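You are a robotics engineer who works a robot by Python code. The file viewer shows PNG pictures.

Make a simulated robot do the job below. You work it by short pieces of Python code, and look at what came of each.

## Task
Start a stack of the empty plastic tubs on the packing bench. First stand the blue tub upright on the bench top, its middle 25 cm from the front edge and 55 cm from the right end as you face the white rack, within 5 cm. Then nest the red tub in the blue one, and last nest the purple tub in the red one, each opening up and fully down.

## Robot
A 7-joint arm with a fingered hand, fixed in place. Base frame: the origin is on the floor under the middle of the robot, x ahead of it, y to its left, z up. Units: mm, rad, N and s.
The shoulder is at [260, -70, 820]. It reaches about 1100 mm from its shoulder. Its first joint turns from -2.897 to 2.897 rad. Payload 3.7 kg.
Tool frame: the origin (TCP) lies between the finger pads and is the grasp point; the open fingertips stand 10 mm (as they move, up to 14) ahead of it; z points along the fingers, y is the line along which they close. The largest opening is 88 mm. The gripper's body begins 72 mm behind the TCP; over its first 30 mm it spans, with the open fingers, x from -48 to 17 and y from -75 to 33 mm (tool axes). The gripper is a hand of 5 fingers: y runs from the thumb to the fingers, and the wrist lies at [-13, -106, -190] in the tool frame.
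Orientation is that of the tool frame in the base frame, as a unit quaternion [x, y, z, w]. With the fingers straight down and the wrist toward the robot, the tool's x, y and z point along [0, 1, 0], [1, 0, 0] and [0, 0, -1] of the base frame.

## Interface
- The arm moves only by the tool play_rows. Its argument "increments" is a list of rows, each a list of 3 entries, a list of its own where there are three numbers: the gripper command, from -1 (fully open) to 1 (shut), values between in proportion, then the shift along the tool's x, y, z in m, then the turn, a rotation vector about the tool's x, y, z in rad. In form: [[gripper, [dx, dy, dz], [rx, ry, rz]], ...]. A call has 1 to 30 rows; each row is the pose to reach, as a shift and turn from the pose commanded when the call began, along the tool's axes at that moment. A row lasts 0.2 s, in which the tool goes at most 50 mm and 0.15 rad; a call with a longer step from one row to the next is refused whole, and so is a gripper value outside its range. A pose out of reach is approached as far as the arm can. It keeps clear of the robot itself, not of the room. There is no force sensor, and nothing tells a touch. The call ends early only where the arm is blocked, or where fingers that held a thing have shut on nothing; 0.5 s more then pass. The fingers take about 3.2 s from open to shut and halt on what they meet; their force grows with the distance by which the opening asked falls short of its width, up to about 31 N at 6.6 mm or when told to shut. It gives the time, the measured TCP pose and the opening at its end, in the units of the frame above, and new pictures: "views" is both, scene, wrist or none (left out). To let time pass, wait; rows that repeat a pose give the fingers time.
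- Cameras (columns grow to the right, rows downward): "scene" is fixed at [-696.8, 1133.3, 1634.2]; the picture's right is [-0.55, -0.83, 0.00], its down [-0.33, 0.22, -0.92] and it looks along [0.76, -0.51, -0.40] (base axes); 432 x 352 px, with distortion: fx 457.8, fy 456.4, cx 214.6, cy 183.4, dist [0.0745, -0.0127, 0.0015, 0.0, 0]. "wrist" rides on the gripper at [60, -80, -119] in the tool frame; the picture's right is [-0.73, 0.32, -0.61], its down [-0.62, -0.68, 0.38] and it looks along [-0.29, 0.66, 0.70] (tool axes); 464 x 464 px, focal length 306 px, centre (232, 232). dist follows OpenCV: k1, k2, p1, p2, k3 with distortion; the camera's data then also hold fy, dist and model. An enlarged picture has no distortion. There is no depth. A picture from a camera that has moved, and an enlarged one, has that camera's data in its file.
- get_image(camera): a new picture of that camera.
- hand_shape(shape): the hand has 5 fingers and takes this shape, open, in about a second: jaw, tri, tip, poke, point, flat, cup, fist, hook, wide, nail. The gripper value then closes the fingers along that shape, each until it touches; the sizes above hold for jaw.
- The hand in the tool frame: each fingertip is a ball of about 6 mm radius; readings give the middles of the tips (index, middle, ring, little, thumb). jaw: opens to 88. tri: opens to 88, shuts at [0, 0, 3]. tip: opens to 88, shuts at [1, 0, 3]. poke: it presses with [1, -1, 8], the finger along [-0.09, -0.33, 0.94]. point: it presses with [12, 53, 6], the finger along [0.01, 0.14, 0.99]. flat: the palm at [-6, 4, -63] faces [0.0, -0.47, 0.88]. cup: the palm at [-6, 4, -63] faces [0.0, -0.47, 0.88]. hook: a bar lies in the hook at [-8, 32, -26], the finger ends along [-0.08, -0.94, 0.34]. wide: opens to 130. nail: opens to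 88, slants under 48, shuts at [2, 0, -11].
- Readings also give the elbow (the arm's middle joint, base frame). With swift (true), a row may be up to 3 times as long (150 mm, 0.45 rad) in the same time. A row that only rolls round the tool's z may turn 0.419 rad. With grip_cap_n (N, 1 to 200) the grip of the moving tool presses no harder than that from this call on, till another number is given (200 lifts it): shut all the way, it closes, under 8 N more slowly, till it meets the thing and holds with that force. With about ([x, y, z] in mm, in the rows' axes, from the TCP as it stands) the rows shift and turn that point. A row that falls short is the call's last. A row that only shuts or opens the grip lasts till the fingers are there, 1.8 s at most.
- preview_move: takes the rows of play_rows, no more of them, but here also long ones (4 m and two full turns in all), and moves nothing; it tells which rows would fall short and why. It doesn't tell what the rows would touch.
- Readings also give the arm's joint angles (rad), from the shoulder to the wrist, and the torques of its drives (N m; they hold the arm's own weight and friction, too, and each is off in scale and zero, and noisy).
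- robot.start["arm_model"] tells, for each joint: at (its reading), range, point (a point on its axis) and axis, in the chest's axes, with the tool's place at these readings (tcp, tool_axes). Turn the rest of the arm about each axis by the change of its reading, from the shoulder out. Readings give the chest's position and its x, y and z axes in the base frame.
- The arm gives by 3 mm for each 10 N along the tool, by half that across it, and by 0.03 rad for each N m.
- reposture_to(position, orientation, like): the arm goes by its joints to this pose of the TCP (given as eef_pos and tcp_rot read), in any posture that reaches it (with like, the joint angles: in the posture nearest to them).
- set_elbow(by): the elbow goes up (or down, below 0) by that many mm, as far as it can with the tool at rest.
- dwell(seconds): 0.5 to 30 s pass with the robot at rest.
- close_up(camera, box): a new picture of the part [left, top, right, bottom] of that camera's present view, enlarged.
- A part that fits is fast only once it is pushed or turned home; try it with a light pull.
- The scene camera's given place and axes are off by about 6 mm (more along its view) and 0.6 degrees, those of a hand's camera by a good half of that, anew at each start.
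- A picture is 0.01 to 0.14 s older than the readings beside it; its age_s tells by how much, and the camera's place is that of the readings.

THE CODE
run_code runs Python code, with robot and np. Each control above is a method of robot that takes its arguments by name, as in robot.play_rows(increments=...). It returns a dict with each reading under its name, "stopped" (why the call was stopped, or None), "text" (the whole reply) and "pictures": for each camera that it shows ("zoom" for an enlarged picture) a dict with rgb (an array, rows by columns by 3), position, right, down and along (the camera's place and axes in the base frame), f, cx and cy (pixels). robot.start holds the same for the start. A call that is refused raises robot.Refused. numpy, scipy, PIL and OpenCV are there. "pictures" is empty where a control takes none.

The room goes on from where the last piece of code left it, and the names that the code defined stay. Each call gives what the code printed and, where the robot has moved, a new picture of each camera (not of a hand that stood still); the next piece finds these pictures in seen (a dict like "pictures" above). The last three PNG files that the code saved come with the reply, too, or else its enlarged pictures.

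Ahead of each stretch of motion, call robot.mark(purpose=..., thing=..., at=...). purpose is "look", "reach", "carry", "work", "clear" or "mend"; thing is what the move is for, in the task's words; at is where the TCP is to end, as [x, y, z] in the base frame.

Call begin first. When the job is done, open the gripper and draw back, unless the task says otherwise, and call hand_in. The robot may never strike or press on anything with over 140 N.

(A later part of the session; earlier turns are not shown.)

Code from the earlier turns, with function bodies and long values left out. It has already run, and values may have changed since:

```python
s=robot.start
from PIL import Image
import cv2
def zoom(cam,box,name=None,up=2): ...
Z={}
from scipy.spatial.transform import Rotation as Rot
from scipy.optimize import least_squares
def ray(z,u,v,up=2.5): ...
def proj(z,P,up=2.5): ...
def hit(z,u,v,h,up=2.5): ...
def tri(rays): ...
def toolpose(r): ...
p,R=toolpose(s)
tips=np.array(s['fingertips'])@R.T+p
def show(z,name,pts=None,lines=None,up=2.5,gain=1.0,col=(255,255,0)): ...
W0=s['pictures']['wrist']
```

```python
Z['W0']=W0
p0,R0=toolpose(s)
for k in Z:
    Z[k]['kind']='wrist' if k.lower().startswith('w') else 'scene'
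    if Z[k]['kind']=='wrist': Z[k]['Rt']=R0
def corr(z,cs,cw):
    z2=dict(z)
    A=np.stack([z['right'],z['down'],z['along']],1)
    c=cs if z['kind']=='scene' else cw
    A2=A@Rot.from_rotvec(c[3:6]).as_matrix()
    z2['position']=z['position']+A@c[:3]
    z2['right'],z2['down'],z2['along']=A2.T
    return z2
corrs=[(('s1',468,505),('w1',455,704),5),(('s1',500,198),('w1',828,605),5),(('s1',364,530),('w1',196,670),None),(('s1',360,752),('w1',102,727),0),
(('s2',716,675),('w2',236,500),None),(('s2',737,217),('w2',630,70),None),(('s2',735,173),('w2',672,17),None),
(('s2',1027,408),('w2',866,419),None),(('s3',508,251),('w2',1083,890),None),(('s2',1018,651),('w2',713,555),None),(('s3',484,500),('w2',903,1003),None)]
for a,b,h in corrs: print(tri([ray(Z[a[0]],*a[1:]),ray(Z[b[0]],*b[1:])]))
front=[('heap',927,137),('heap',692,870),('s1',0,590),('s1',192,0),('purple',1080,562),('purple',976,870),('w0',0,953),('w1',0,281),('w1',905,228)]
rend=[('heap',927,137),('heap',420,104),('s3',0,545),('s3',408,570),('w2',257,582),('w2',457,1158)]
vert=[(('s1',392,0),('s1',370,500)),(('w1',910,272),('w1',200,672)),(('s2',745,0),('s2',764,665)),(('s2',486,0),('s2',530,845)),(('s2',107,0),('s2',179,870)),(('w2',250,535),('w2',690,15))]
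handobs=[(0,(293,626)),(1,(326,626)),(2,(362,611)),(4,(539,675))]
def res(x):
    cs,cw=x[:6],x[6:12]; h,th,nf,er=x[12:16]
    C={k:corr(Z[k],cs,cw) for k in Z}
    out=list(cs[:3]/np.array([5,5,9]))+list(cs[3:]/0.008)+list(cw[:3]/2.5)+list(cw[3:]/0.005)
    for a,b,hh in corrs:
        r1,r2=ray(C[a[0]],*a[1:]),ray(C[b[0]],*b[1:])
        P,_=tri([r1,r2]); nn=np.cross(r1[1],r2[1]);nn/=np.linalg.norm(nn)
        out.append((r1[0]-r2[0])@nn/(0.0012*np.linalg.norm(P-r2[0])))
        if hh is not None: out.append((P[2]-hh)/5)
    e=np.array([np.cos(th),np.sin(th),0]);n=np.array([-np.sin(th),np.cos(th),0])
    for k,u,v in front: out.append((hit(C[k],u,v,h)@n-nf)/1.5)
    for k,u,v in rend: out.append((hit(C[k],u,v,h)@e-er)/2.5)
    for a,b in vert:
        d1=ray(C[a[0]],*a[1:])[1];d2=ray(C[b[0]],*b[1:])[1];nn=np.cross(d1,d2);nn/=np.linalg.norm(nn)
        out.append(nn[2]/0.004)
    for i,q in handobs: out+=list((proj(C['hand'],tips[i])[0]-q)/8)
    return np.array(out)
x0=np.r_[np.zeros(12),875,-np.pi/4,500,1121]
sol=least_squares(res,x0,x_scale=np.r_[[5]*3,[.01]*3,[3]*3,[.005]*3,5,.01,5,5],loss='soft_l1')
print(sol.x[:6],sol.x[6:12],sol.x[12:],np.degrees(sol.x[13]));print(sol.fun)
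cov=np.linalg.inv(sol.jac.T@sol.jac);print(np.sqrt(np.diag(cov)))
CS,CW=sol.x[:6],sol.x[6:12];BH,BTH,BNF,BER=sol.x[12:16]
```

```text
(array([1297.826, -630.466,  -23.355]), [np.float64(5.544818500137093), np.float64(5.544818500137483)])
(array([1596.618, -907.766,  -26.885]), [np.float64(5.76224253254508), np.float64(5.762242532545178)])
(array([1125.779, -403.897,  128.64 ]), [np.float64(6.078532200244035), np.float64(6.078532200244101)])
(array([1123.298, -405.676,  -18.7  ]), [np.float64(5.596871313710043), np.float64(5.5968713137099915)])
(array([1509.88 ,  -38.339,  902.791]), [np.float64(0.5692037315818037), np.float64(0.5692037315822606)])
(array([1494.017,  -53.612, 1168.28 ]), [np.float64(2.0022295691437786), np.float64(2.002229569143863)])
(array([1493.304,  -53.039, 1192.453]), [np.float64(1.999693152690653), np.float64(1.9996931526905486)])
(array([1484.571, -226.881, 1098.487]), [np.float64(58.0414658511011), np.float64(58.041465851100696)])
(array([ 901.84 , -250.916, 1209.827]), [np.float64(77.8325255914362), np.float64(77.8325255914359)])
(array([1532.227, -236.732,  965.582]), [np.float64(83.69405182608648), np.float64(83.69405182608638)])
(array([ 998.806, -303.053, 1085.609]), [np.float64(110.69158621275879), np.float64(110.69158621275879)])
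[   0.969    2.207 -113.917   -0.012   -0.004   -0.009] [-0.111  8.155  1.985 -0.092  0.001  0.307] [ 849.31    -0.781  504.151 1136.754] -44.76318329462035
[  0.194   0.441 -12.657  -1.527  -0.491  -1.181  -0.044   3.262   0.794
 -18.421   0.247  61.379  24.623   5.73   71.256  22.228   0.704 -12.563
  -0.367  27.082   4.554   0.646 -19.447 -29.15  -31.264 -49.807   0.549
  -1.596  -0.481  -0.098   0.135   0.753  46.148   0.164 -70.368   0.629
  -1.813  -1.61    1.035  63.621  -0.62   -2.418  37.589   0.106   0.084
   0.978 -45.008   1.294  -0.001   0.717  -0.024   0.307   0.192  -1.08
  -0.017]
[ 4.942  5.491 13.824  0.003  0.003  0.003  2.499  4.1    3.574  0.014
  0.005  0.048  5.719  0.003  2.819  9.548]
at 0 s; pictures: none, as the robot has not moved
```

```python
corrs=corrs[:7]+[(('s2',1027,408),('w2',1083,890),None),(('s2',1018,651),('w2',903,1003),None),(('s2',360,609),('w2',713,555),None)]
for a,b,h in corrs[7:]: print(tri([ray(Z[a[0]],*a[1:]),ray(Z[b[0]],*b[1:])]))
sol=least_squares(res,x0,x_scale=np.r_[[5]*3,[.01]*3,[3]*3,[.005]*3,5,.01,5,5],loss='soft_l1')
print(sol.x[:3],np.degrees(sol.x[3:6]),sol.x[6:9],np.degrees(sol.x[9:12]),sol.x[12:],np.degrees(sol.x[13]));print(sol.fun)
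cov=np.linalg.inv(sol.jac.T@sol.jac);print(np.sqrt(np.diag(cov)))
CS,CW=sol.x[:6],sol.x[6:12];BH,BTH,BNF,BER=sol.x[12:16]
```

```text
(array([2505.622, -875.649,  761.954]), [np.float64(2.5430710932732983), np.float64(2.5430710932741567)])
(array([2519.008, -872.979,  542.615]), [np.float64(0.4466050998212976), np.float64(0.4466050998221201)])
(array([2927.75, -433.36,  554.07]), [np.float64(1.0250459565392995), np.float64(1.0250459565391807)])
[3.135 1.958 4.791] [ 0.161  0.305 -0.17 ] [-1.509 -1.137  0.536] [-0.241  0.062  0.015] [ 887.165   -0.789  495.575 1101.876] -45.18644479768049
[ 0.627  0.392  0.532  0.351  0.666 -0.372 -0.604 -0.455  0.214 -0.84
  0.216  0.053 -0.516 -0.784 -0.192 -0.16   0.316 -0.396  0.415  0.332
 -0.571 -0.244 -0.196  0.209  0.843  0.76  -1.26  -0.236  0.126  0.327
  0.885 -0.611 -0.325  0.141 -0.174  0.558 -0.527  0.213  0.127 -0.187
 -1.46  -0.826  0.324  0.09   0.681 -1.789  0.217  0.195 -0.183  0.203
 -0.396  0.345 -0.019 -0.038]
[5.342 4.481 5.372 0.002 0.003 0.002 2.524 1.909 2.263 0.002 0.003 0.003
 2.147 0.003 2.151 6.159]
at 0 s; pictures: none, as the robot has not moved
```

```python
from scipy.spatial import ConvexHull
C={k:corr(Z[k],CS,CW) for k in Z}
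E=np.array([np.cos(BTH),np.sin(BTH),0]);N=np.array([-np.sin(BTH),np.cos(BTH),0]);UP=np.array([0,0,1.])
RB=np.stack([E,N,UP],1)  # bench -> base
def B(e,n,z): return RB@np.array([e,n,z],float)
def toB(P): return np.asarray(P)@RB
def rrect(L,W,r,z,k=7):
    pts=[]
    for i,(sx,sy) in enumerate([(1,1),(-1,1),(-1,-1),(1,-1)]):
        a=np.linspace(i*np.pi/2,(i+1)*np.pi/2,k)
        pts.append(np.stack([sx*(L/2-r)+r*np.cos(a),sy*(W/2-r)+r*np.sin(a),np.full(k,z)],1))
    P=np.vstack(pts);return np.vstack([P,P[:1]])
def tubrings(d):
    L,W,H,l,w,hl,wr,rr,rb=d
    return dict(top=rrect(L-4,W-4,rr-2,H),top2=rrect(L,W,rr,H-4),lip=rrect(L,W,rr,H-hl),inner=rrect(L-2*wr-4,W-2*wr-4,max(rr-wr-2,2),H),btop=rrect(L-2*wr,W-2*wr,rb,H-2),bot=rrect(l,w,rb,4),bot0=rrect(l-6,w-6,rb-3,0))
def place(P,T): return P@T[1].T+T[0]
def segdist(q,poly):
    a=poly[:-1];b=poly[1:];ab=b-a
    t=np.clip(((q[:,None]-a)*ab).sum(-1)/np.maximum((ab*ab).sum(-1),1e-9),0,1)
    return np.linalg.norm(q[:,None]-(a+t[...,None]*ab),axis=-1).min(1)
def sdhull(q,pts):
    h=ConvexHull(pts);poly=pts[np.r_[h.vertices,h.vertices[0]]]
    ins=(q@h.equations[:,:2].T+h.equations[:,2]).max(1)<0
    return segdist(q,poly)*np.where(ins,-1,1)
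def tubres(d,T,obs,C):
    rg=tubrings(d);out=[]
    for cam,kind,q in obs:
        q=np.array(q,float);z=C[cam]
        sc=np.linalg.norm(place(np.array([0,0,100.]),T)-z['position'])/(z['f']*2.5)
        pr=lambda *ks:proj(z,place(np.vstack([rg[k] for k in ks]),T))
        if kind=='rim': r=sdhull(q,pr('top','top2','lip'))
        elif kind=='body': r=sdhull(q,pr('btop','bot','bot0'))
        else: r=sdhull(q,pr(kind))
        out+=list(r*sc)
    return out
OBS={}
OBS['purple']=[('purple','rim',[(270,155),(600,169),(980,188),(220,172),(165,253),(105,342),(58,412),(51,440),(1015,215),(1006,290),(985,390),(965,495),(100,487),(500,510),(900,530),(950,520),(60,477),(240,159),(1005,195)]),
 ('purple','inner',[(100,443),(500,462),(900,483)]),
 ('purple','body',[(230,724),(550,742),(860,760),(100,494),(155,605),(208,712),(931,532),(908,640),(886,738),(876,755)])]
OBS['yellow']=[('yg','rim',[(130,408),(250,397),(380,387),(100,430),(83,590),(84,622),(130,643),(400,618),(820,579),(858,555),(850,505)]),
 ('yg','inner',[(130,603),(450,572),(800,541)]),
 ('yg','body',[(120,655),(182,800),(831,585),(800,725)])]
OBS['red']=[('red','rim',[(555,46),(430,170),(305,293),(282,335),(255,440),(185,710),(168,780),(180,797),(200,803),(575,48)]),
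 ('red','lip',[(560,85),(450,196),(335,315),(300,400),(260,570),(215,750)]),
 ('red','body',[(610,98),(720,175),(825,248),(835,270),(795,400),(752,545),(660,680),(575,810),(550,823),(400,806),(230,787)]),
 ('red','bot',[(760,370),(690,465),(635,600),(595,740)])]
OBS['blue']=[('blue','rim',[(215,133),(410,189),(600,247),(770,301),(795,325),(160,160),(145,240),(132,315),(185,132)]),
 ('blue','inner',[(300,187),(550,265),(730,325),(757,365)]),
 ('blue','body',[(820,349),(930,387),(953,420),(935,535)]),
 ('w0','body',[(195,0),(280,140),(370,283),(376,303),(250,445),(150,560),(60,665),(0,718)]),
 ('w0','lip',[(0,60),(98,2)])]
OBS['green']=[('yg','body',[(545,88),(680,101),(810,114),(835,125),(940,208),(950,290),(525,100),(480,205),(425,330)]),
 ('yg','rim',[(397,340),(393,362),(430,378),(700,405),(820,420),(895,452)]),
 ('yg','lip',[(440,341),(600,360),(800,384),(890,417)])]
def Rz(a): return Rot.from_rotvec([0,0,a]).as_matrix()
def Rx(a): return Rot.from_rotvec([a,0,0]).as_matrix()
def Ry(a): return Rot.from_rotvec([0,a,0]).as_matrix()
def upright(p): return (B(p[0],p[1],BH),RB@Rz(p[2]))
def sidetilt(d):
    L,W,H,l,w,hl,wr,rr,rb=d
    return np.arctan2((W-w)/2,H-hl-4)
def onside(p,d):
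    # tub -y wall on the bench; yaw 0: opening toward -n
    a=sidetilt(d);Rm=RB@Rz(p[2])@Rx(np.pi/2-a)
    low=Rm@np.array([0,-d[4]/2,4])
    return (B(p[0],p[1],BH-low[2]),Rm)
def free(p): return (B(*p[:3]),RB@Rot.from_rotvec(p[3:6]).as_matrix())
def poses(x):
    d=x[:9]
    return d,dict(purple=upright(x[9:12]),yellow=upright(x[12:15]),red=onside(x[15:18],d),blue=onside(x[18:21],d))
def res2(x):
    d,T=poses(x);out=[]
    for k in T: out+=tubres(d,T[k],OBS[k],C)
    return np.array(out)
for nm,u,v,h in [('purple',530,320,BH+170),('yg',470,480,BH+170),('red',560,820,BH),('red',195,800,BH),('red',750,550,BH)]: print(nm,toB(hit(C[nm],u,v,h)))
print(toB(hit(C['w0'],376,300,1050)),toB(hit(C['w0'],60,660,1050)))
print(toB(hit(C['purple'],215,720,BH)),toB(hit(C['purple'],880,760,BH)))
```

```text
purple [-402.402  654.244 1057.165]
yg [-124.609  793.602 1057.165]
red [ 33.187 546.121 887.165]
red [ 20.863 675.961 887.165]
red [267.506 513.201 887.165]
[ 579.936  709.942 1050.   ] [ 458.626  527.8   1050.   ]
[-416.463  776.034  887.165] [-390.104  541.766  887.165]
at 0 s; pictures: none, as the robot has not moved
```

```python
x0=np.r_[320,220,150,240,150,16,9,18,14, -400,654,np.pi/2, -125,793,np.pi/2+0.4, 150,530,np.pi-0.1, 530,620,np.radians(-90-33)]
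sol2=least_squares(res2,x0,x_scale=np.r_[[5]*9,[5,5,.02]*4],loss='soft_l1')
D,T=poses(sol2.x)
print(D,np.degrees(sidetilt(D)));print(sol2.x[9:].reshape(-1,3)*[1,1,180/np.pi]);print(np.round(sol2.fun,1))
best=None
for yaw in [-0.5,0,0.5]:
    Rg=Rz(yaw)@Ry(0.5)@Rx(np.pi)
    sg=least_squares(lambda p:tubres(D,free(p),OBS['green'],C),np.r_[150,820,1090,Rot.from_matrix(Rg).as_rotvec()],x_scale=[5,5,5,.02,.02,.02],loss='soft_l1')
    if best is None or sg.cost<best.cost: best=sg
print(best.x,np.round(best.fun,1));T['green']=free(best.x)
def tublines(d,T):
    rg=tubrings(d);L=[place(rg[k],T) for k in ['top2','lip','inner','bot']]
    for i in [3,10,17,24]: L.append(place(np.stack([rg['btop'][i],rg['bot'][i]]),T))
    return L
def alllines(): return sum([tublines(D,T[k]) for k in T],[])
show(C['heap'],'a.png',lines=alllines(),gain=1.4);show(C['purple'],'b.png',lines=alllines(),gain=1.4)
def topview(name,extra=[]):
    im=np.full((1000,1500,3),255,np.uint8)
    f=lambda P:np.round(np.stack([(toB(P)[...,0]+700)*0.8,1000-(toB(P)[...,1]+100)*0.75],-1)).astype(np.int32)
    cols=dict(purple=(160,0,160),yellow=(170,170,0),red=(255,0,0),blue=(0,0,255),green=(0,150,0))
    for v in range(-700,1200,100):
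        cv2.polylines(im,[f(np.array([B(v,-100,0),B(v,1250,0)]))],False,(230,230,230));cv2.putText(im,str(v),tuple(f(B(v,-80,0)).tolist()),0,0.4,(0,0,0))
    for v in range(0,1300,100):
        cv2.polylines(im,[f(np.array([B(-700,v,0),B(1200,v,0)]))],False,(230,230,230));cv2.putText(im,str(v),tuple(f(B(-700,v,0)).tolist()),0,0.4,(0,0,0))
    cv2.polylines(im,[f(np.array([B(-700,BNF,0),B(BER,BNF,0),B(BER,1015,0),B(-700,1015,0)]))],False,(0,0,0))
    for k in T:
        for L in tublines(D,T[k]): cv2.polylines(im,[f(L)],False,cols[k],1,cv2.LINE_AA)
    for L in extra: cv2.polylines(im,[f(np.asarray(L))],False,(0,0,0),1,cv2.LINE_AA)
    cv2.circle(im,tuple(f(B(BER-550,BNF+250,0)).tolist()),38,(0,0,0));cv2.circle(im,tuple(f(np.array([260,-70,0])).tolist()),50,(0,0,0))
    Image.fromarray(im).save(name)
topview('c.png')
for k in T:
    P=toB(np.vstack(tublines(D,T[k])));print(k,P.min(0),P.max(0))
print(toB(tri([ray(C['s2'],737,217),ray(C['w2'],630,70)])[0]),toB(hit(C['w2'],257,582,BH)),toB(hit(C['w0'],275,128,BH)))
```

```text
[304.821 204.883 134.733 242.642 142.653  13.692   5.89   18.423  12.343] 14.887736867817024
[[-337.785  668.216   96.3  ]
 [ -46.055  827.635  114.106]
 [ 137.68   511.24   172.925]
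 [ 516.191  655.451 -123.839]]
[-0.5  0.1 -0.  -0.4 -0.   0.3  0.5 -0.7 -0.3 -0.3 -0.7 -0.4  0.3  0.5
 -0.4  0.1  0.2 -0.2  0.8  2.1  1.   0.7 -0.2 -0.9 -0.5 -0.9 -0.8 -0.4
 -0.6 -0.1 -0.1  0.8  0.1  0.1 -0.1  0.6  0.4  0.3 -0.1  0.1  0.4 -0.3
  0.9  0.3 -0.4  0.1  0.  -1.  -0.2  0.6  0.5  0.2  0.4  0.6  0.1 -0.1
  0.1  0.3 -0.5  0.3 -0.4 -0.1  0.3  1.8 -0.  -1.1 -0.8 -0.1  0.7 -0.7
  0.   1.6 -0.6 -0.3 -0.7 -0.   0.9 -4.6 -4.4 -4.9 -5.2 -0.7  0.2  0.5
  0.2 -0.3 -0.1 -0.1  0.   0.1 -0.3  0.  -1.   0.6 -0.7  0.2  0.1  1.4
  1.1  0.3  0.8 -0.1 -1.2 -0.6  1.  -0.1  0.2 -0.1]
[ 222.944  786.81  1083.171    3.089   -0.02    -0.728] [-0.8 -0.3  0.4  0.2 -0.4  0.3 -2.5 -1.7 -0.   1.6  2.5  1.5 -6.7 -6.6
  4.3  0.5  0.6  0.7  0.5]
purple [-454.313  507.505  891.165] [-221.258  828.926 1021.898]
yellow [-195.796  652.691  891.165] [ 103.686 1002.578 1021.898]
red [ -1.822 483.13  887.165] [ 307.149  681.358 1087.661]
blue [307.78  548.287 887.165] [ 593.574  864.582 1087.661]
green [ 26.588 687.855 895.788] [ 330.895  894.349 1135.411]
[1073.548 1000.995 1173.857] [1102.193 1002.584  887.165] [ 617.095 1002.349  887.165]
at 0 s; pictures: a.png, b.png, c.png
```

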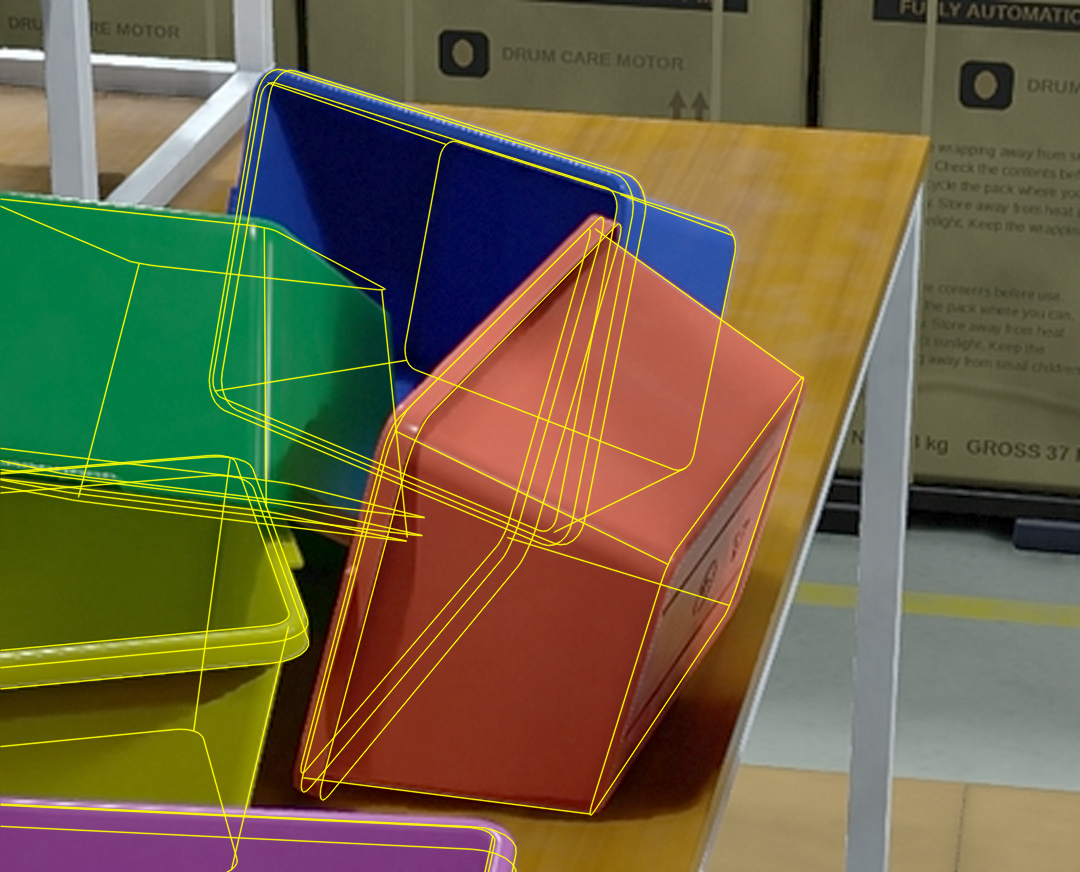

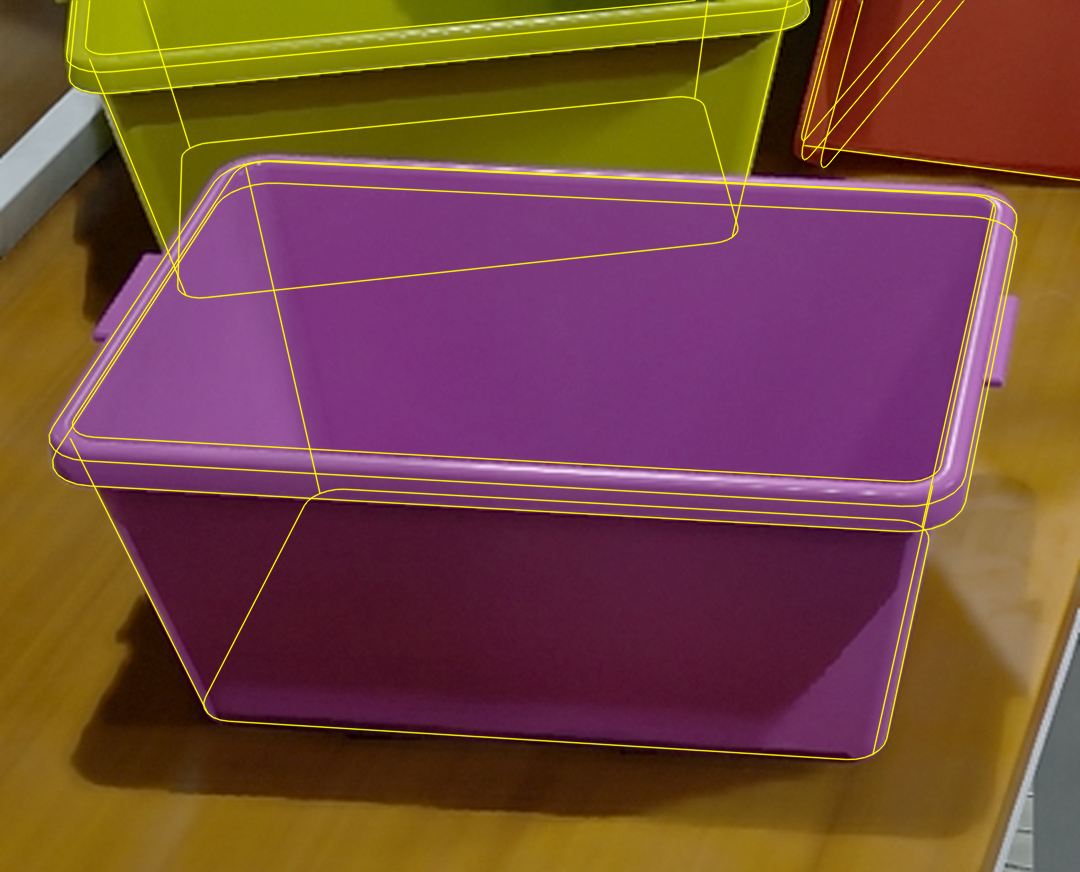

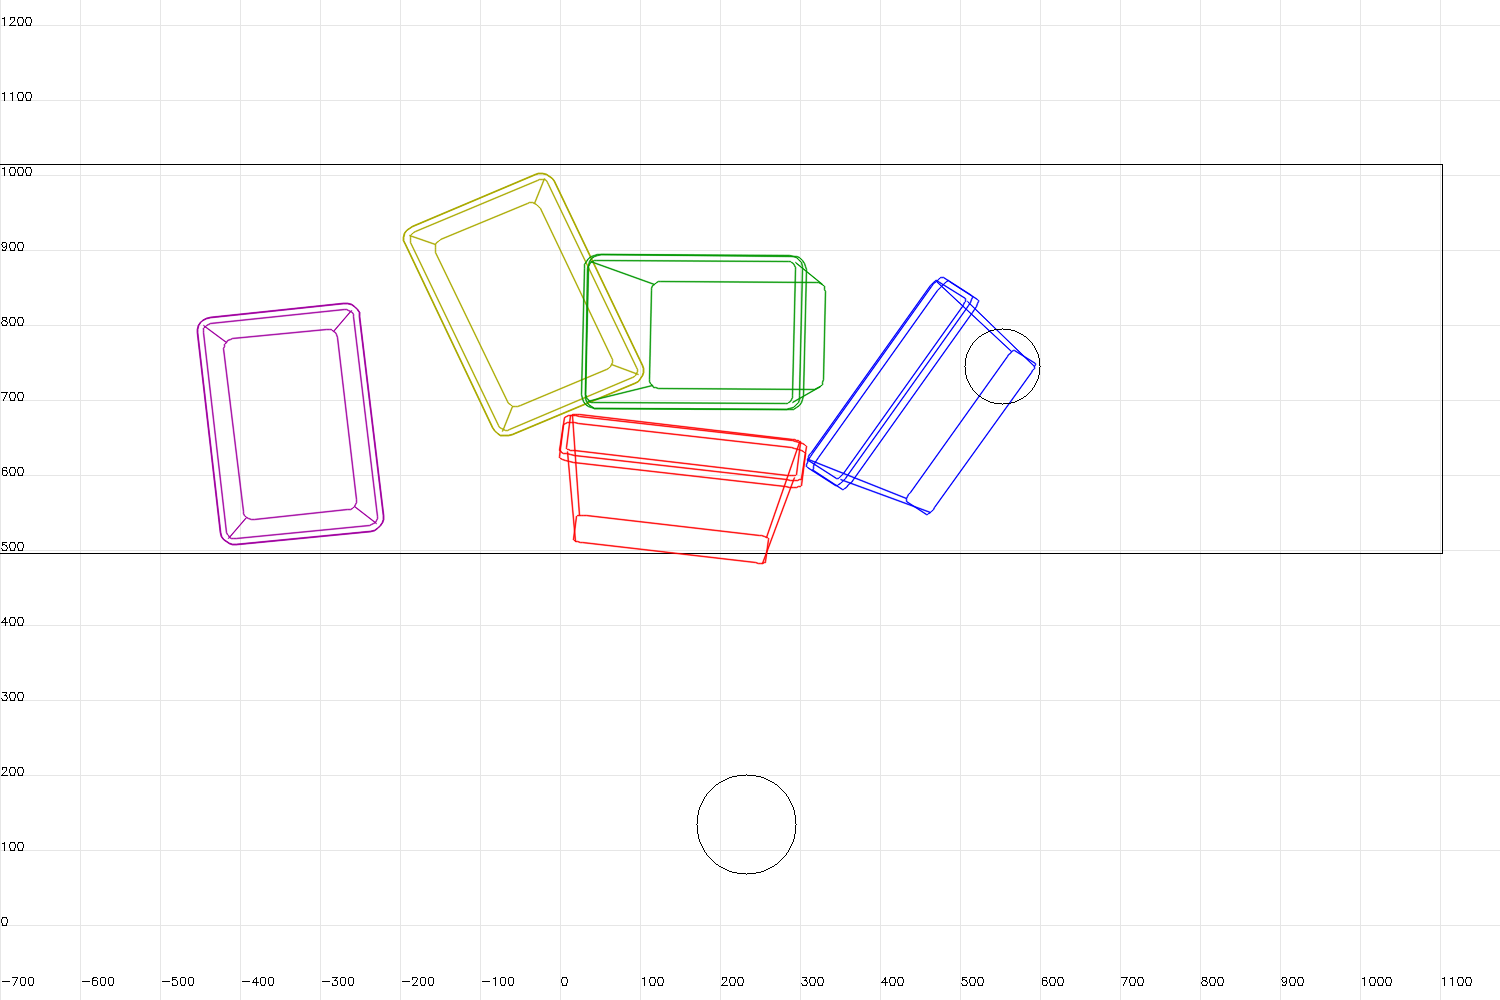

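```python
for nm,a,b in [('iDIP',(292,593),(633,521)),('iPIP',(310,531),(683,492)),('iMCP',(352,425),(805,475)),('tIP',(511,617),(503,912)),('tMCP',(508,517),(675,850))]:
    P,e_=tri([ray(C['hand'],*a),ray(C['W0'],*b)]);print(nm,(P-p0)@R0,e_[0])
# green with bench contact
def gres(p):
    Tg=free(p);return tubres(D,Tg,OBS['green'],C)+[(place(tubrings(D)['top'],Tg)[:,2].min()-BH)/2]
rng=np.random.default_rng(0);sols=[]
for i in range(14):
    Rg=Rz(rng.uniform(-.4,.4))@Ry(rng.uniform(.4,.7))@Rx(np.pi+rng.uniform(-.1,.1))
    sg=least_squares(gres,np.r_[230,800,1075,Rot.from_matrix(Rg).as_rotvec()],x_scale=[5,5,5,.02,.02,.02],loss='soft_l1');sols.append(sg)
sols.sort(key=lambda s_:s_.cost)
for sg in sols[:5]: print(round(sg.cost,1),sg.x)
print(np.round(sols[0].fun,1));T['green']=free(sols[0].x)
Z['gr']=zoom('scene',[112,130,202,200],None);Z['gr']['kind']='scene';C['gr']=corr(Z['gr'],CS,CW)
show(C['gr'],'a.png',lines=tublines(D,T['green']),gain=1.8);show(C['gr'],'b.png',gain=2.0);topview('c.png')
AM=s['arm_model'];CP=np.array(s['chest position']);CA=np.array(s['chest axes']).T
QLO,QHI=np.array(AM['range']).T
def fk(q,full=False):
    Rm=np.eye(3);t=np.zeros(3);pts=[]
    for i in range(7):
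        ax=np.array(AM['axis'][i]);ax=ax/np.linalg.norm(ax);pt=np.array(AM['point'][i])
        pts.append(CP+CA@(Rm@pt+t))
        Ri=Rot.from_rotvec(ax*(q[i]-AM['at'][i])).as_matrix()
        t=Rm@(pt-Ri@pt)+t;Rm=Rm@Ri
    p=CP+CA@(Rm@np.array(AM['tcp'])+t);Rt=CA@Rm@np.array(AM['tool_axes']).T
    return (p,Rt,np.array(pts)) if full else (p,Rt)
def ik(p,Rt,q0):
    f=lambda q:np.r_[(fk(q)[0]-p)/100,Rot.from_matrix(fk(q)[1]@Rt.T).as_rotvec()*3,0.01*(q-q0)]
    so=least_squares(f,np.clip(q0,QLO+1e-3,QHI-1e-3),bounds=(QLO,QHI));return so.x,np.linalg.norm(so.fun[:6])
print(fk(s['joint angles'],True))
print('pole',toB(hit(C['full'],925,975,600,up=3)))
```

```text
iDIP [ 8.404 47.785 -9.395] 0.14605727446971412
iPIP [ 10.236  40.516 -29.65 ] 0.5874829841119162
iMCP [  8.84   25.164 -61.837] 1.3432359355647974
tIP [  5.284 -42.445 -15.445] 0.0013612413550347683
tMCP [  0.198 -33.32  -42.891] 0.44752449942435546
23.4 [ 231.522  789.508 1079.498    3.087   -0.03    -0.73 ]
23.4 [ 231.522  789.508 1079.498    3.087   -0.03    -0.73 ]
23.4 [ 231.522  789.508 1079.498   -3.027    0.029    0.716]
23.4 [ 231.522  789.508 1079.498    3.087   -0.03    -0.73 ]
23.4 [ 231.522  789.508 1079.498    3.087   -0.03    -0.73 ]
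[-0.4  0.2  0.9  1.  -0.4  0.3 -2.2 -1.4  0.1  1.9  3.   2.1 -6.7 -6.6
  4.3 -0.   0.2  0.3  0.4  1.2]
(array([ 573.301, -136.881, 1306.66 ]), array([[ 0.   ,  1.   ,  0.001],
       [ 1.   , -0.   ,  0.   ],
       [ 0.   ,  0.001, -1.   ]]), array([[ 259.016,  -69.836,  658.772],
       [ 259.028,  -69.9  ,  818.773],
       [ 207.932,  -70.275,  949.074],
       [ 127.036,  -78.394, 1268.07 ],
       [ 222.621, -100.663, 1366.246],
       [ 467.184, -149.488, 1496.394],
       [ 509.315, -149.494, 1440.518]]))
pole [-59.406 230.957 600.   ]
at 0 s; pictures: a.png, b.png, c.png
```

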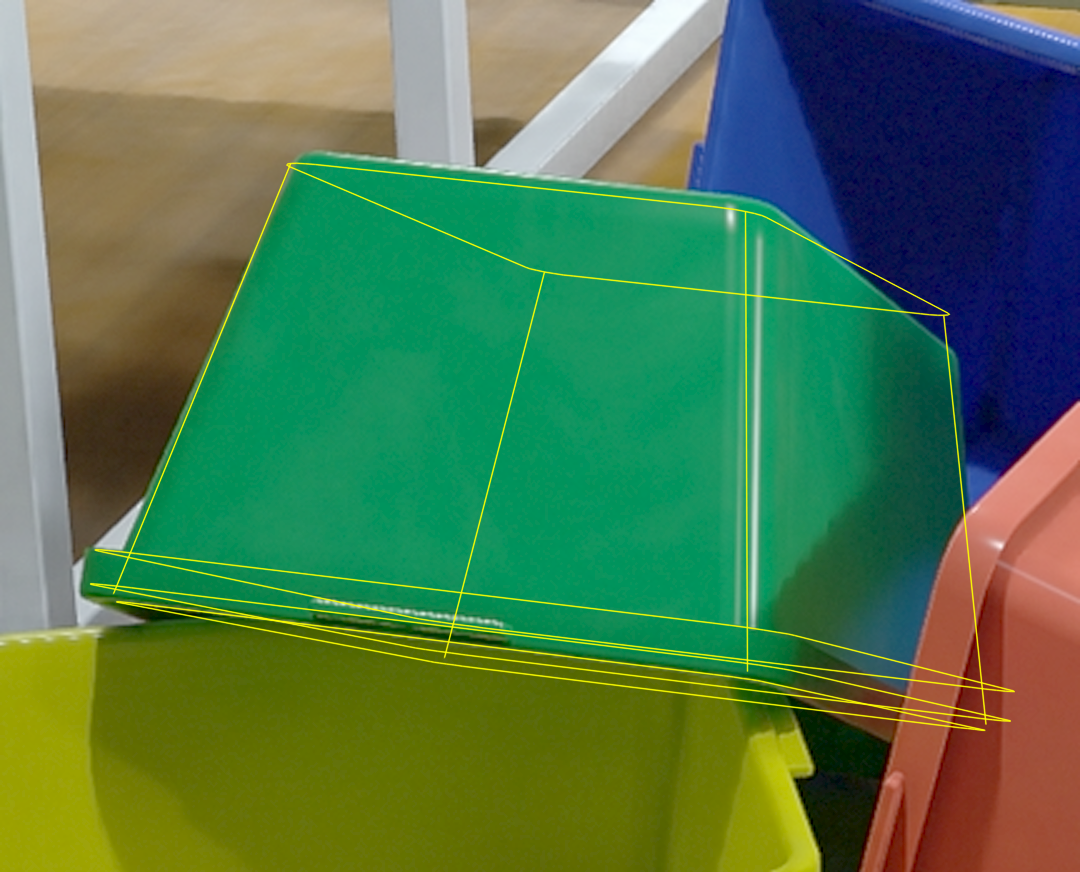

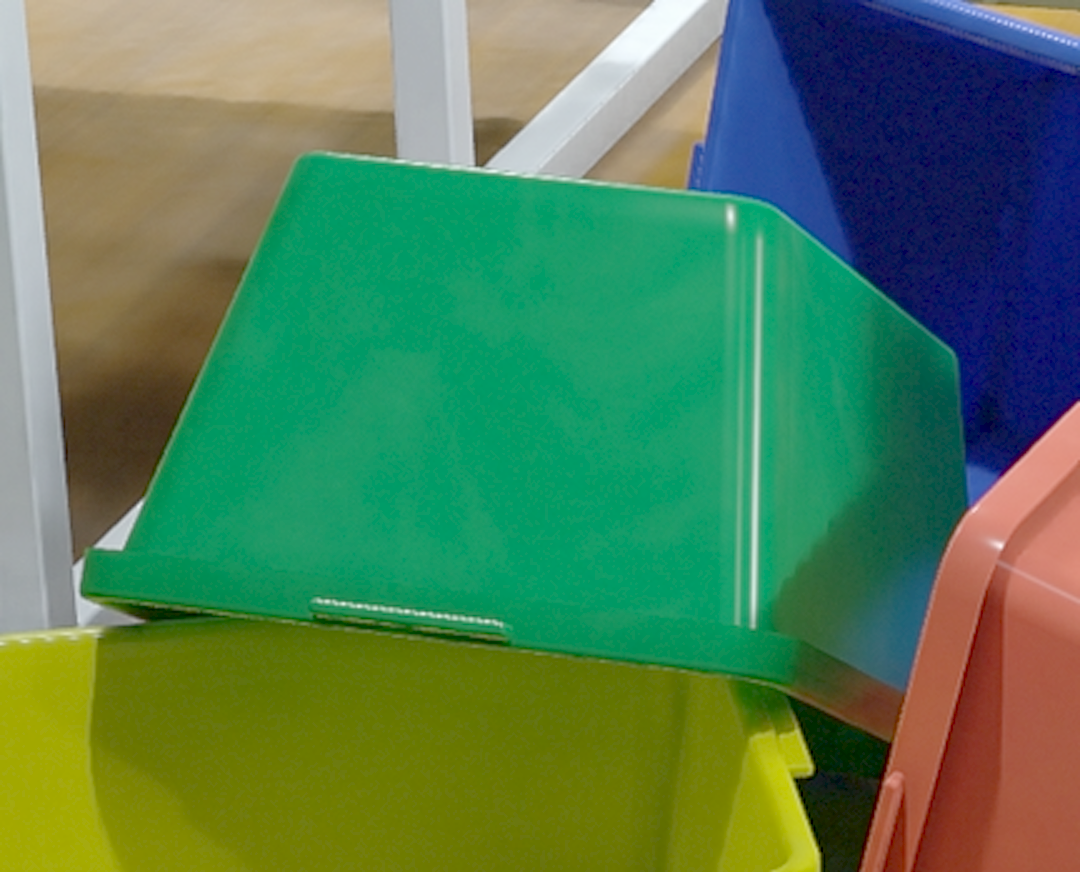

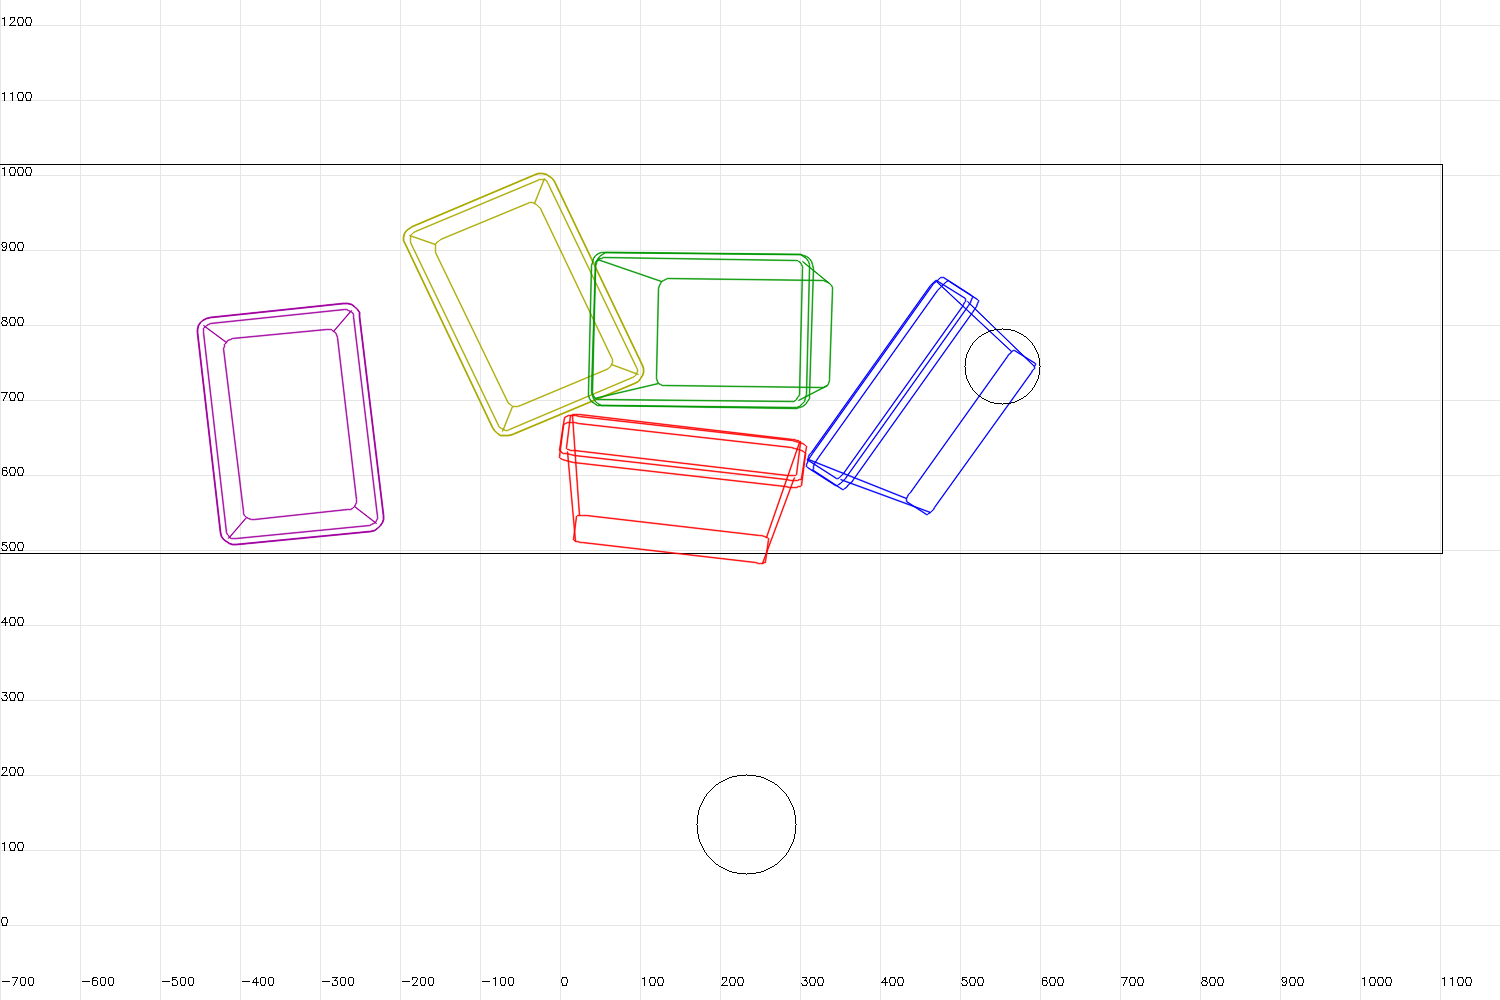

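```python
OBS['green']=[('gr','body',[(320,152),(520,172),(750,197),(780,212),(870,283),(950,347),(965,490),(292,168),(215,350),(127,545)]),
 ('gr','rim',[(87,552),(81,590)]),
 ('gr','top',[(120,602),(300,620),(520,647),(740,676),(800,693),(885,738),(155,619)]),
 ('gr','lip',[(130,552),(450,591),(750,629),(815,648),(900,690)])]
Rg=Ry(.6)@Rx(np.pi)
sg=least_squares(gres,np.r_[230,800,1075,Rot.from_matrix(Rg).as_rotvec()],x_scale=[5,5,5,.02,.02,.02],loss='soft_l1')
print(sg.x,np.round(sg.fun,1));T['green']=free(sg.x)
P=toB(np.vstack(tublines(D,T['green'])));print(P.min(0),P.max(0))
show(C['gr'],'a.png',lines=tublines(D,T['green']),gain=1.8)
BETA=np.arctan2(D[1]/2-D[6]-D[4]/2,D[2]-6);print(np.degrees(BETA))
def grasp_in_tub(depth,phi,xo=0):
    zt=D[2]-depth*np.cos(BETA);y=D[4]/2+(zt-4)*np.tan(BETA)-1
    b=BETA+np.radians(phi)
    return np.array([xo,y,zt]),np.array([[1,0,0],[0,-np.cos(b),np.sin(b)],[0,-np.sin(b),-np.cos(b)]]).T
def mul(A,Bm): return (A[0]+A[1]@Bm[0],A[1]@Bm[1])
def inv(A): return (-A[1].T@A[0],A[1].T)
TGT=upright([BER-550,BNF+250,np.pi])
q0=np.array(s['joint angles'])
ex=[]
for nm,Tt,phis in [('blue',T['blue'],[0,10,20]),('red',T['red'],[-10,0,10]),('purple',T['purple'],[0,20]),('tgt',TGT,[0,10,25])]:
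    if nm=='purple': Tt=mul(Tt,(np.zeros(3),Rz(np.pi)))
    for ph in phis:
        G=mul(Tt,grasp_in_tub(35,ph));q,er=ik(*G,q0);pts=fk(q,True)[2]
        print(nm,ph,toB(G[0]),q,round(er,3),'elbow',toB(pts[3]).round(),'wr',toB(pts[5]).round())
    ex.append(np.vstack([pts,G[0]]))
topview('c.png',ex)
```

```text
[ 202.582  778.12  1081.906    3.069   -0.019   -0.826] [-0.2  0.3  0.6 -0.1  0.2  0.5 -0.5  0.2 -1.  -0.7  0.2  1.  -0.7  0.7
  1.   0.8  0.3 -1.  -1.3 -0.7 -0.4 -0.3 -0.7 -0.3  0. ]
[  3.441 680.171 889.7  ] [ 306.755  885.782 1141.239]
11.086854239363527
blue 0 [ 454.648  696.711 1067.08 ] [-0.511  0.448  0.124  1.168 -0.484  1.724 -1.162] 0.0 elbow [ 291.  367. 1221.] wr [ 358.  776. 1245.]
blue 10 [ 454.648  696.711 1067.08 ] [-0.438  0.422  0.162  1.165 -0.341  1.673 -1.187] 0.0 elbow [ 303.  352. 1227.] wr [ 386.  758. 1264.]
blue 20 [ 454.648  696.711 1067.08 ] [-0.361  0.398  0.196  1.173 -0.191  1.619 -1.223] 0.0 elbow [ 314.  337. 1233.] wr [ 415.  738. 1277.]
red -10 [ 146.806  584.771 1067.08 ] [-0.307  0.408  0.809  1.42   0.004  2.007  0.503] 0.033 elbow [ 302.  337. 1236.] wr [ 179.  733. 1220.]
red 0 [ 146.806  584.771 1067.08 ] [-0.706  0.263  0.227  1.447  0.071  1.892  0.288] 0.0 elbow [ 235.  295. 1259.] wr [ 175.  707. 1245.]
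red 10 [ 146.806  584.771 1067.08 ] [-0.678  0.191  0.262  1.499  0.034  1.744  0.286] 0.0 elbow [ 235.  263. 1269.] wr [ 171.  674. 1264.]
purple 0 [-249.111  678.006  987.551] [-0.865  0.578  0.748  1.326  0.396  0.926 -1.201] 0.0 elbow [ 180.  412. 1193.] wr [-111.  706. 1154.]
purple 20 [-249.111  678.006  987.551] [-0.626  0.666  1.007  1.49   0.723  0.739 -1.555] 0.0 elbow [ 245.  442. 1172.] wr [ -63.  711. 1095.]
tgt 0 [551.876 656.361 987.551] [-0.005  0.144  0.067  1.823  0.871  0.676 -1.276] 0.0 elbow [ 306.  214. 1274.] wr [ 565.  516. 1154.]
tgt 10 [551.876 656.361 987.551] [-0.033  0.122 -0.005  1.919  1.254  0.658 -1.637] 0.0 elbow [ 299.  206. 1277.] wr [ 565.  489. 1127.]
tgt 25 [551.876 656.361 987.551] [-0.122  0.124 -0.149  2.044  1.771  0.791 -2.124] 0.0 elbow [ 298.  209. 1277.] wr [ 565.  459. 1079.]
at 0 s; pictures: a.png, c.png
```

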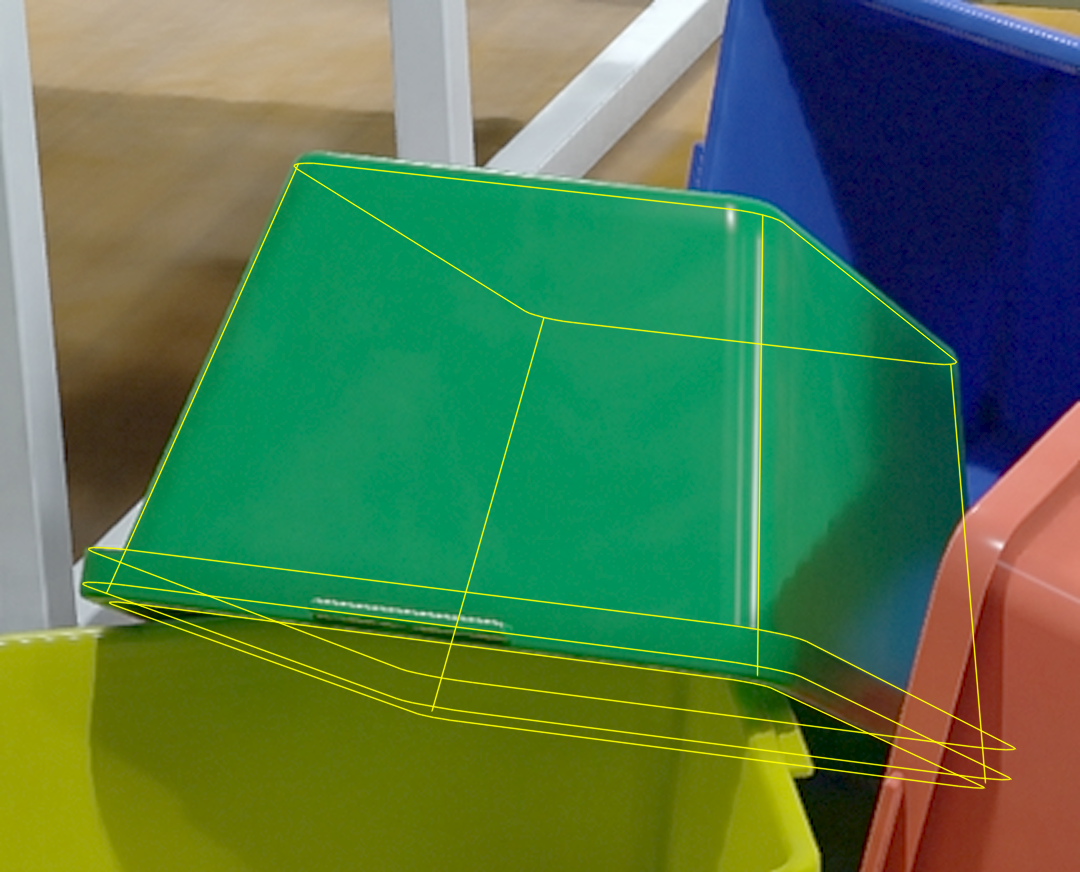

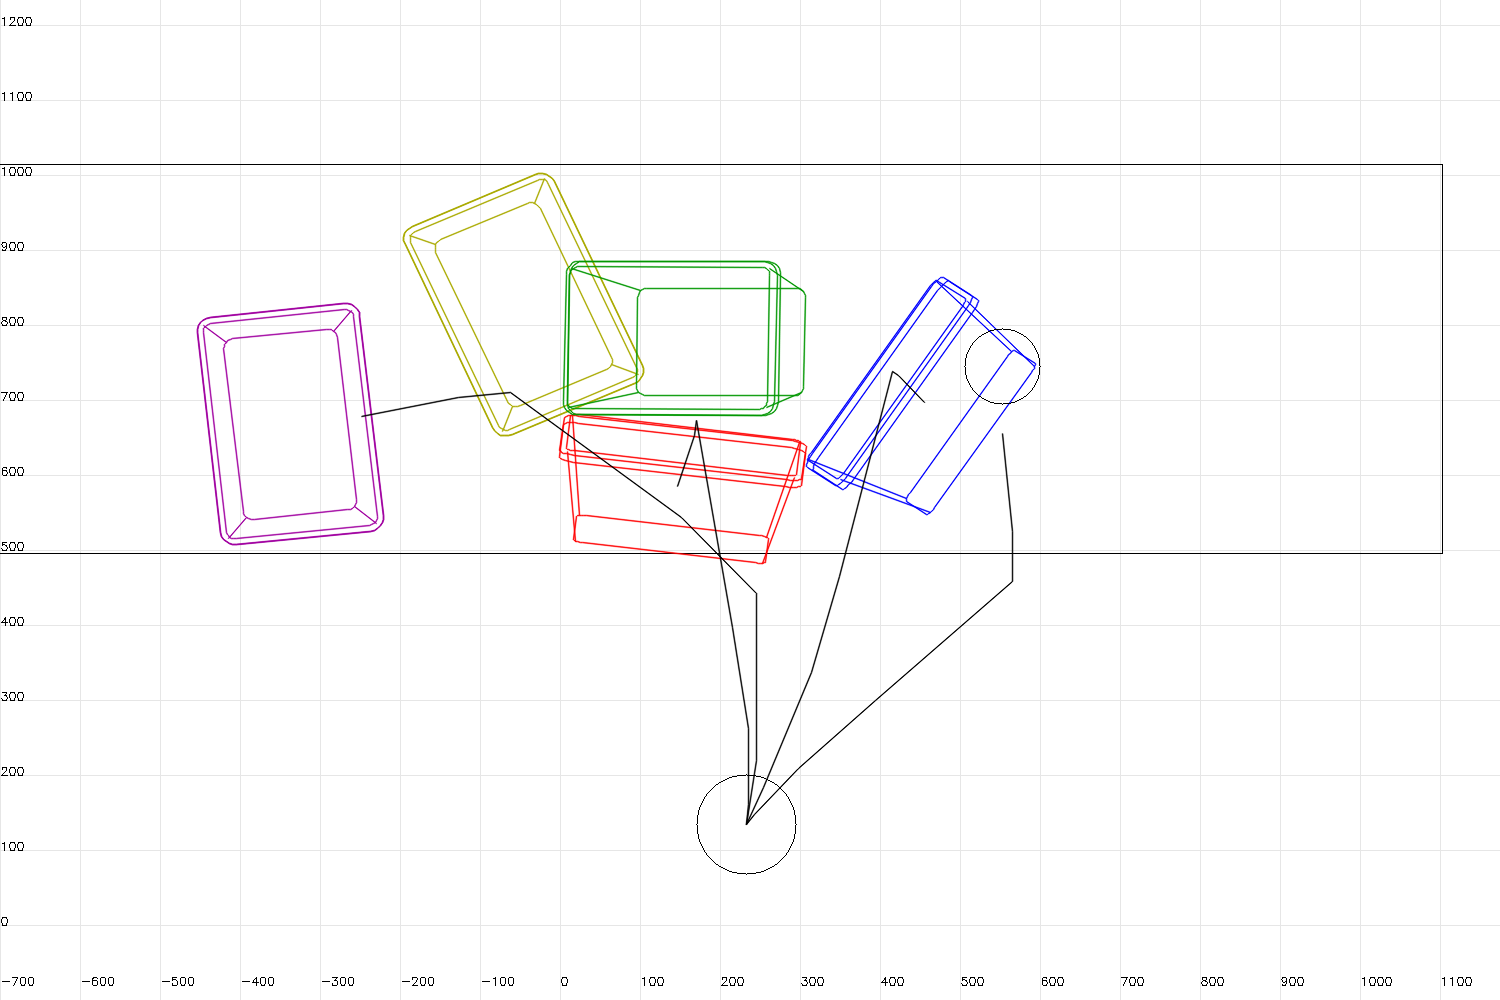

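```python
from scipy.spatial import cKDTree
from scipy.interpolate import PchipInterpolator, CubicSpline
def tubcloud(d,step=6):
    L,W,H,l,w,hl,wr,rr,rb=d;pts=[]
    def dens(P):
        o=[]
        for a,b in zip(P[:-1],P[1:]):
            n=max(1,int(np.linalg.norm(b-a)/step));o+=[a+(b-a)*i/n for i in range(n)]
        return np.array(o)
    for z in np.arange(0,H,step):
        f=z/H;pts.append(dens(rrect(l+(L-2*wr-l)*f,w+(W-2*wr-w)*f,rb,z,3)))
    for z in [H,H-hl/2,H-hl]: pts.append(dens(rrect(L,W,rr,z,4)))
    gx,gy=np.meshgrid(np.arange(-l/2+8,l/2,10),np.arange(-w/2+8,w/2,10));pts.append(np.stack([gx.ravel(),gy.ravel(),0*gx.ravel()],1))
    for sx in (1,-1): pts.append(np.array([[sx*(L/2+8),y,H-8] for y in np.arange(-30,31,5)]))
    return np.vstack(pts)
CLOUD=tubcloud(D)
def handspheres(op):
    f=op/88;S=[]
    def chain(pts,r):
        for a,b in zip(pts[:-1],pts[1:]):
            for t in np.linspace(0,1,4): S.append(list(np.array(a)*(1-t)+np.array(b)*t)+[r])
    for x,dz in [(6,0),(-9,0),(-23,-3),(-37,-14)]:
        chain([(x,6+43*f,3+dz),(x,14+34*f,-7+dz),(x*1.1,22+19*f,-27+dz*.6),(x*1.1,22+3*f,-64)],8)
    chain([(0,-7-43*f,2),(0,-17-26*f,-14),(0,-22-11*f,-42)],9);chain([(0,-23-10*f,-55),(0,-28,-75)],15)
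    for x in (-32,-14,3): chain([(x,16,-74),(x,-20,-100)],17)
    chain([(-13,-45,-108),(-13,-70,-140)],36);chain([(-13,-80,-155),(-13,-106,-190)],52)
    S.append([62,-85,-125,22])
    return np.array(S)
def clear(path,op,held=None,skip=()):
    S=handspheres(op);out={}
    for k in T:
        if k in skip: continue
        tr=cKDTree(place(CLOUD,T[k]))
        dd=[(tr.query(place(S[:,:3],P))[0]-S[:,3]).min() for P in path];out['hand-'+k]=(round(min(dd)),int(np.argmin(dd)))
        if held is not None:
            dd=[tr.query(place(CLOUD,mul(P,held)),distance_upper_bound=150)[0].min() for P in path];out['tub-'+k]=(round(min(min(dd),999)),int(np.argmin(dd)))
    if held is not None:
        Ps=[toB(place(CLOUD,mul(P,held))) for P in path]
        out['tub low']=[round(P[:,2].min()-BH) for P in Ps];out['tub nmax']=round(max(P[:,1].max() for P in Ps))
    return out
def mkpath(way,v=38,w=0.12,ramp=3,start=None,slow_end=1.0):
    way=[start or CMD]+list(way);Rr=way[len(way)//2][1]
    X=np.array([np.r_[P[0],Rot.from_matrix(Rr.T@P[1]).as_rotvec()] for P in way])
    ds=np.maximum(np.linalg.norm(np.diff(X[:,:3],axis=0),axis=1)/v,np.linalg.norm(np.diff(X[:,3:],axis=0),axis=1)/w)
    u=np.r_[0,np.cumsum(ds**0.7)]
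    Xb=X.copy();Xb[:,:3]=toB(X[:,:3])
    sp=PchipInterpolator(u,Xb);uu=np.linspace(0,u[-1],600);Y=sp(uu)
    Rs=Rot.from_rotvec(Y[:,3:])
    dl=np.maximum(np.linalg.norm(np.diff(Y[:,:3],axis=0),axis=1)/v,(Rs[:-1].inv()*Rs[1:]).magnitude()/w);S=np.r_[0,np.cumsum(dl)]
    n=1
    while True:
        t=np.arange(n)+0.5;vel=np.minimum(1,np.minimum(t/ramp,(n-t)/(ramp*slow_end)))
        if vel.sum()>=S[-1]: break
        n+=1
    st=np.cumsum(vel)/vel.sum()*S[-1];Y=sp(np.interp(st,S,uu))
    return [(RB@y[:3],Rr@Rot.from_rotvec(y[3:]).as_matrix()) for y in Y]
def gval(op): return float(np.clip(1-2*op/88,-1,1))
def torows(path,g,start=None):
    st=start or CMD;gs=np.broadcast_to(g,(len(path),))
    return [[float(gi),((P[0]-st[0])@st[1]/1000).tolist(),Rot.from_matrix(st[1].T@P[1]).as_rotvec().tolist()] for P,gi in zip(path,gs)]
def play(path,g,views='none',**kw):
    global CMD,LAST
    gs=np.broadcast_to(g,(len(path),))
    for i in range(0,len(path),30):
        LAST=robot.play_rows(increments=torows(path[i:i+30],gs[i:i+30]),views=views,**kw)
        M=toolpose(LAST)
        if LAST['stopped']:
            print('STOPPED',LAST['text']);CMD=M;return LAST
        CMD=path[i:i+30][-1]
    print(LAST['text']);print('err',toB(M[0]-CMD[0]),np.degrees(Rot.from_matrix(CMD[1].T@M[1]).as_rotvec()))
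    return LAST
CMD=(p0,R0)
GB=grasp_in_tub(38,17)
pre=mul(T['blue'],grasp_in_tub(-28,17))
above=(pre[0]+B(-8,5,70),pre[1])
path=mkpath([above,pre])
print(len(path),toB(pre[0]),clear(path,52))
print(robot.preview_move(increments=torows(path,gval(52)))['text'])
```

```text
22 [ 407.606  728.25  1094.672] {'hand-purple': (587, 21), 'hand-yellow': (256, 21), 'hand-red': (146, 21), 'hand-blue': (20, 21), 'hand-green': (84, 21)}
would fall short: row 16, 17, 18 (row 16: joint 6 at its end (1 is at the shoulder); short by 8.0 mm and 0.035 rad; another posture of the arm reaches the last pose)
fingertips at the last pose, as now bent (base frame): [[792.0, 254.0, 1059.0], [806.0, 257.0, 1057.0], [819.0, 262.0, 1060.0], [830.0, 274.0, 1072.0], [810.0, 190.0, 1132.0]]
at 0 s; pictures: scene, wrist
```

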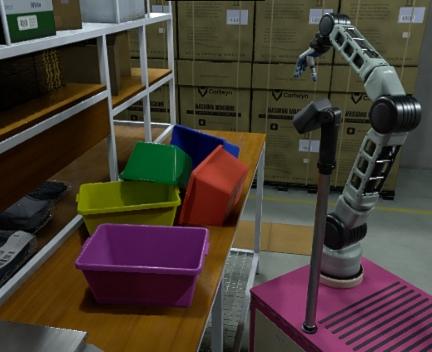

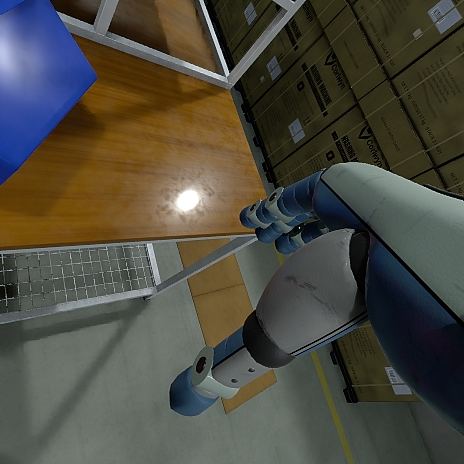

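```python
pre=mul(T['blue'],grasp_in_tub(-24,19))
above=(pre[0]+B(-4,0,70),mul(T['blue'],grasp_in_tub(-28,34))[1])
path=mkpath([above,pre])
print(len(path),toB(pre[0]),clear(path,52))
print(np.array([toB(P[0]) for P in path]).round())
print(robot.preview_move(increments=torows(path,gval(52)))['text'])
```

```text
21 [ 410.592  726.248 1092.921] {'hand-purple': (591, 20), 'hand-yellow': (260, 20), 'hand-red': (146, 20), 'hand-blue': (17, 20), 'hand-green': (85, 20)}
[[ 501.  317. 1306.]
 [ 498.  331. 1305.]
 [ 492.  354. 1303.]
 [ 485.  382. 1301.]
 [ 479.  410. 1298.]
 [ 472.  437. 1294.]
 [ 465.  465. 1290.]
 [ 459.  493. 1285.]
 [ 452.  520. 1280.]
 [ 446.  548. 1274.]
 [ 440.  575. 1266.]
 [ 434.  602. 1258.]
 [ 428.  629. 1248.]
 [ 422.  656. 1236.]
 [ 416.  682. 1222.]
 [ 411.  706. 1203.]
 [ 407.  725. 1174.]
 [ 407.  726. 1139.]
 [ 408.  726. 1113.]
 [ 410.  726. 1098.]
 [ 411.  726. 1093.]]
every row is in reach
fingertips at the last pose, as now bent (base frame): [[793.0, 252.0, 1058.0], [806.0, 255.0, 1057.0], [820.0, 259.0, 1059.0], [831.0, 271.0, 1072.0], [811.0, 185.0, 1129.0]]
at 0 s; pictures: scene, wrist
```

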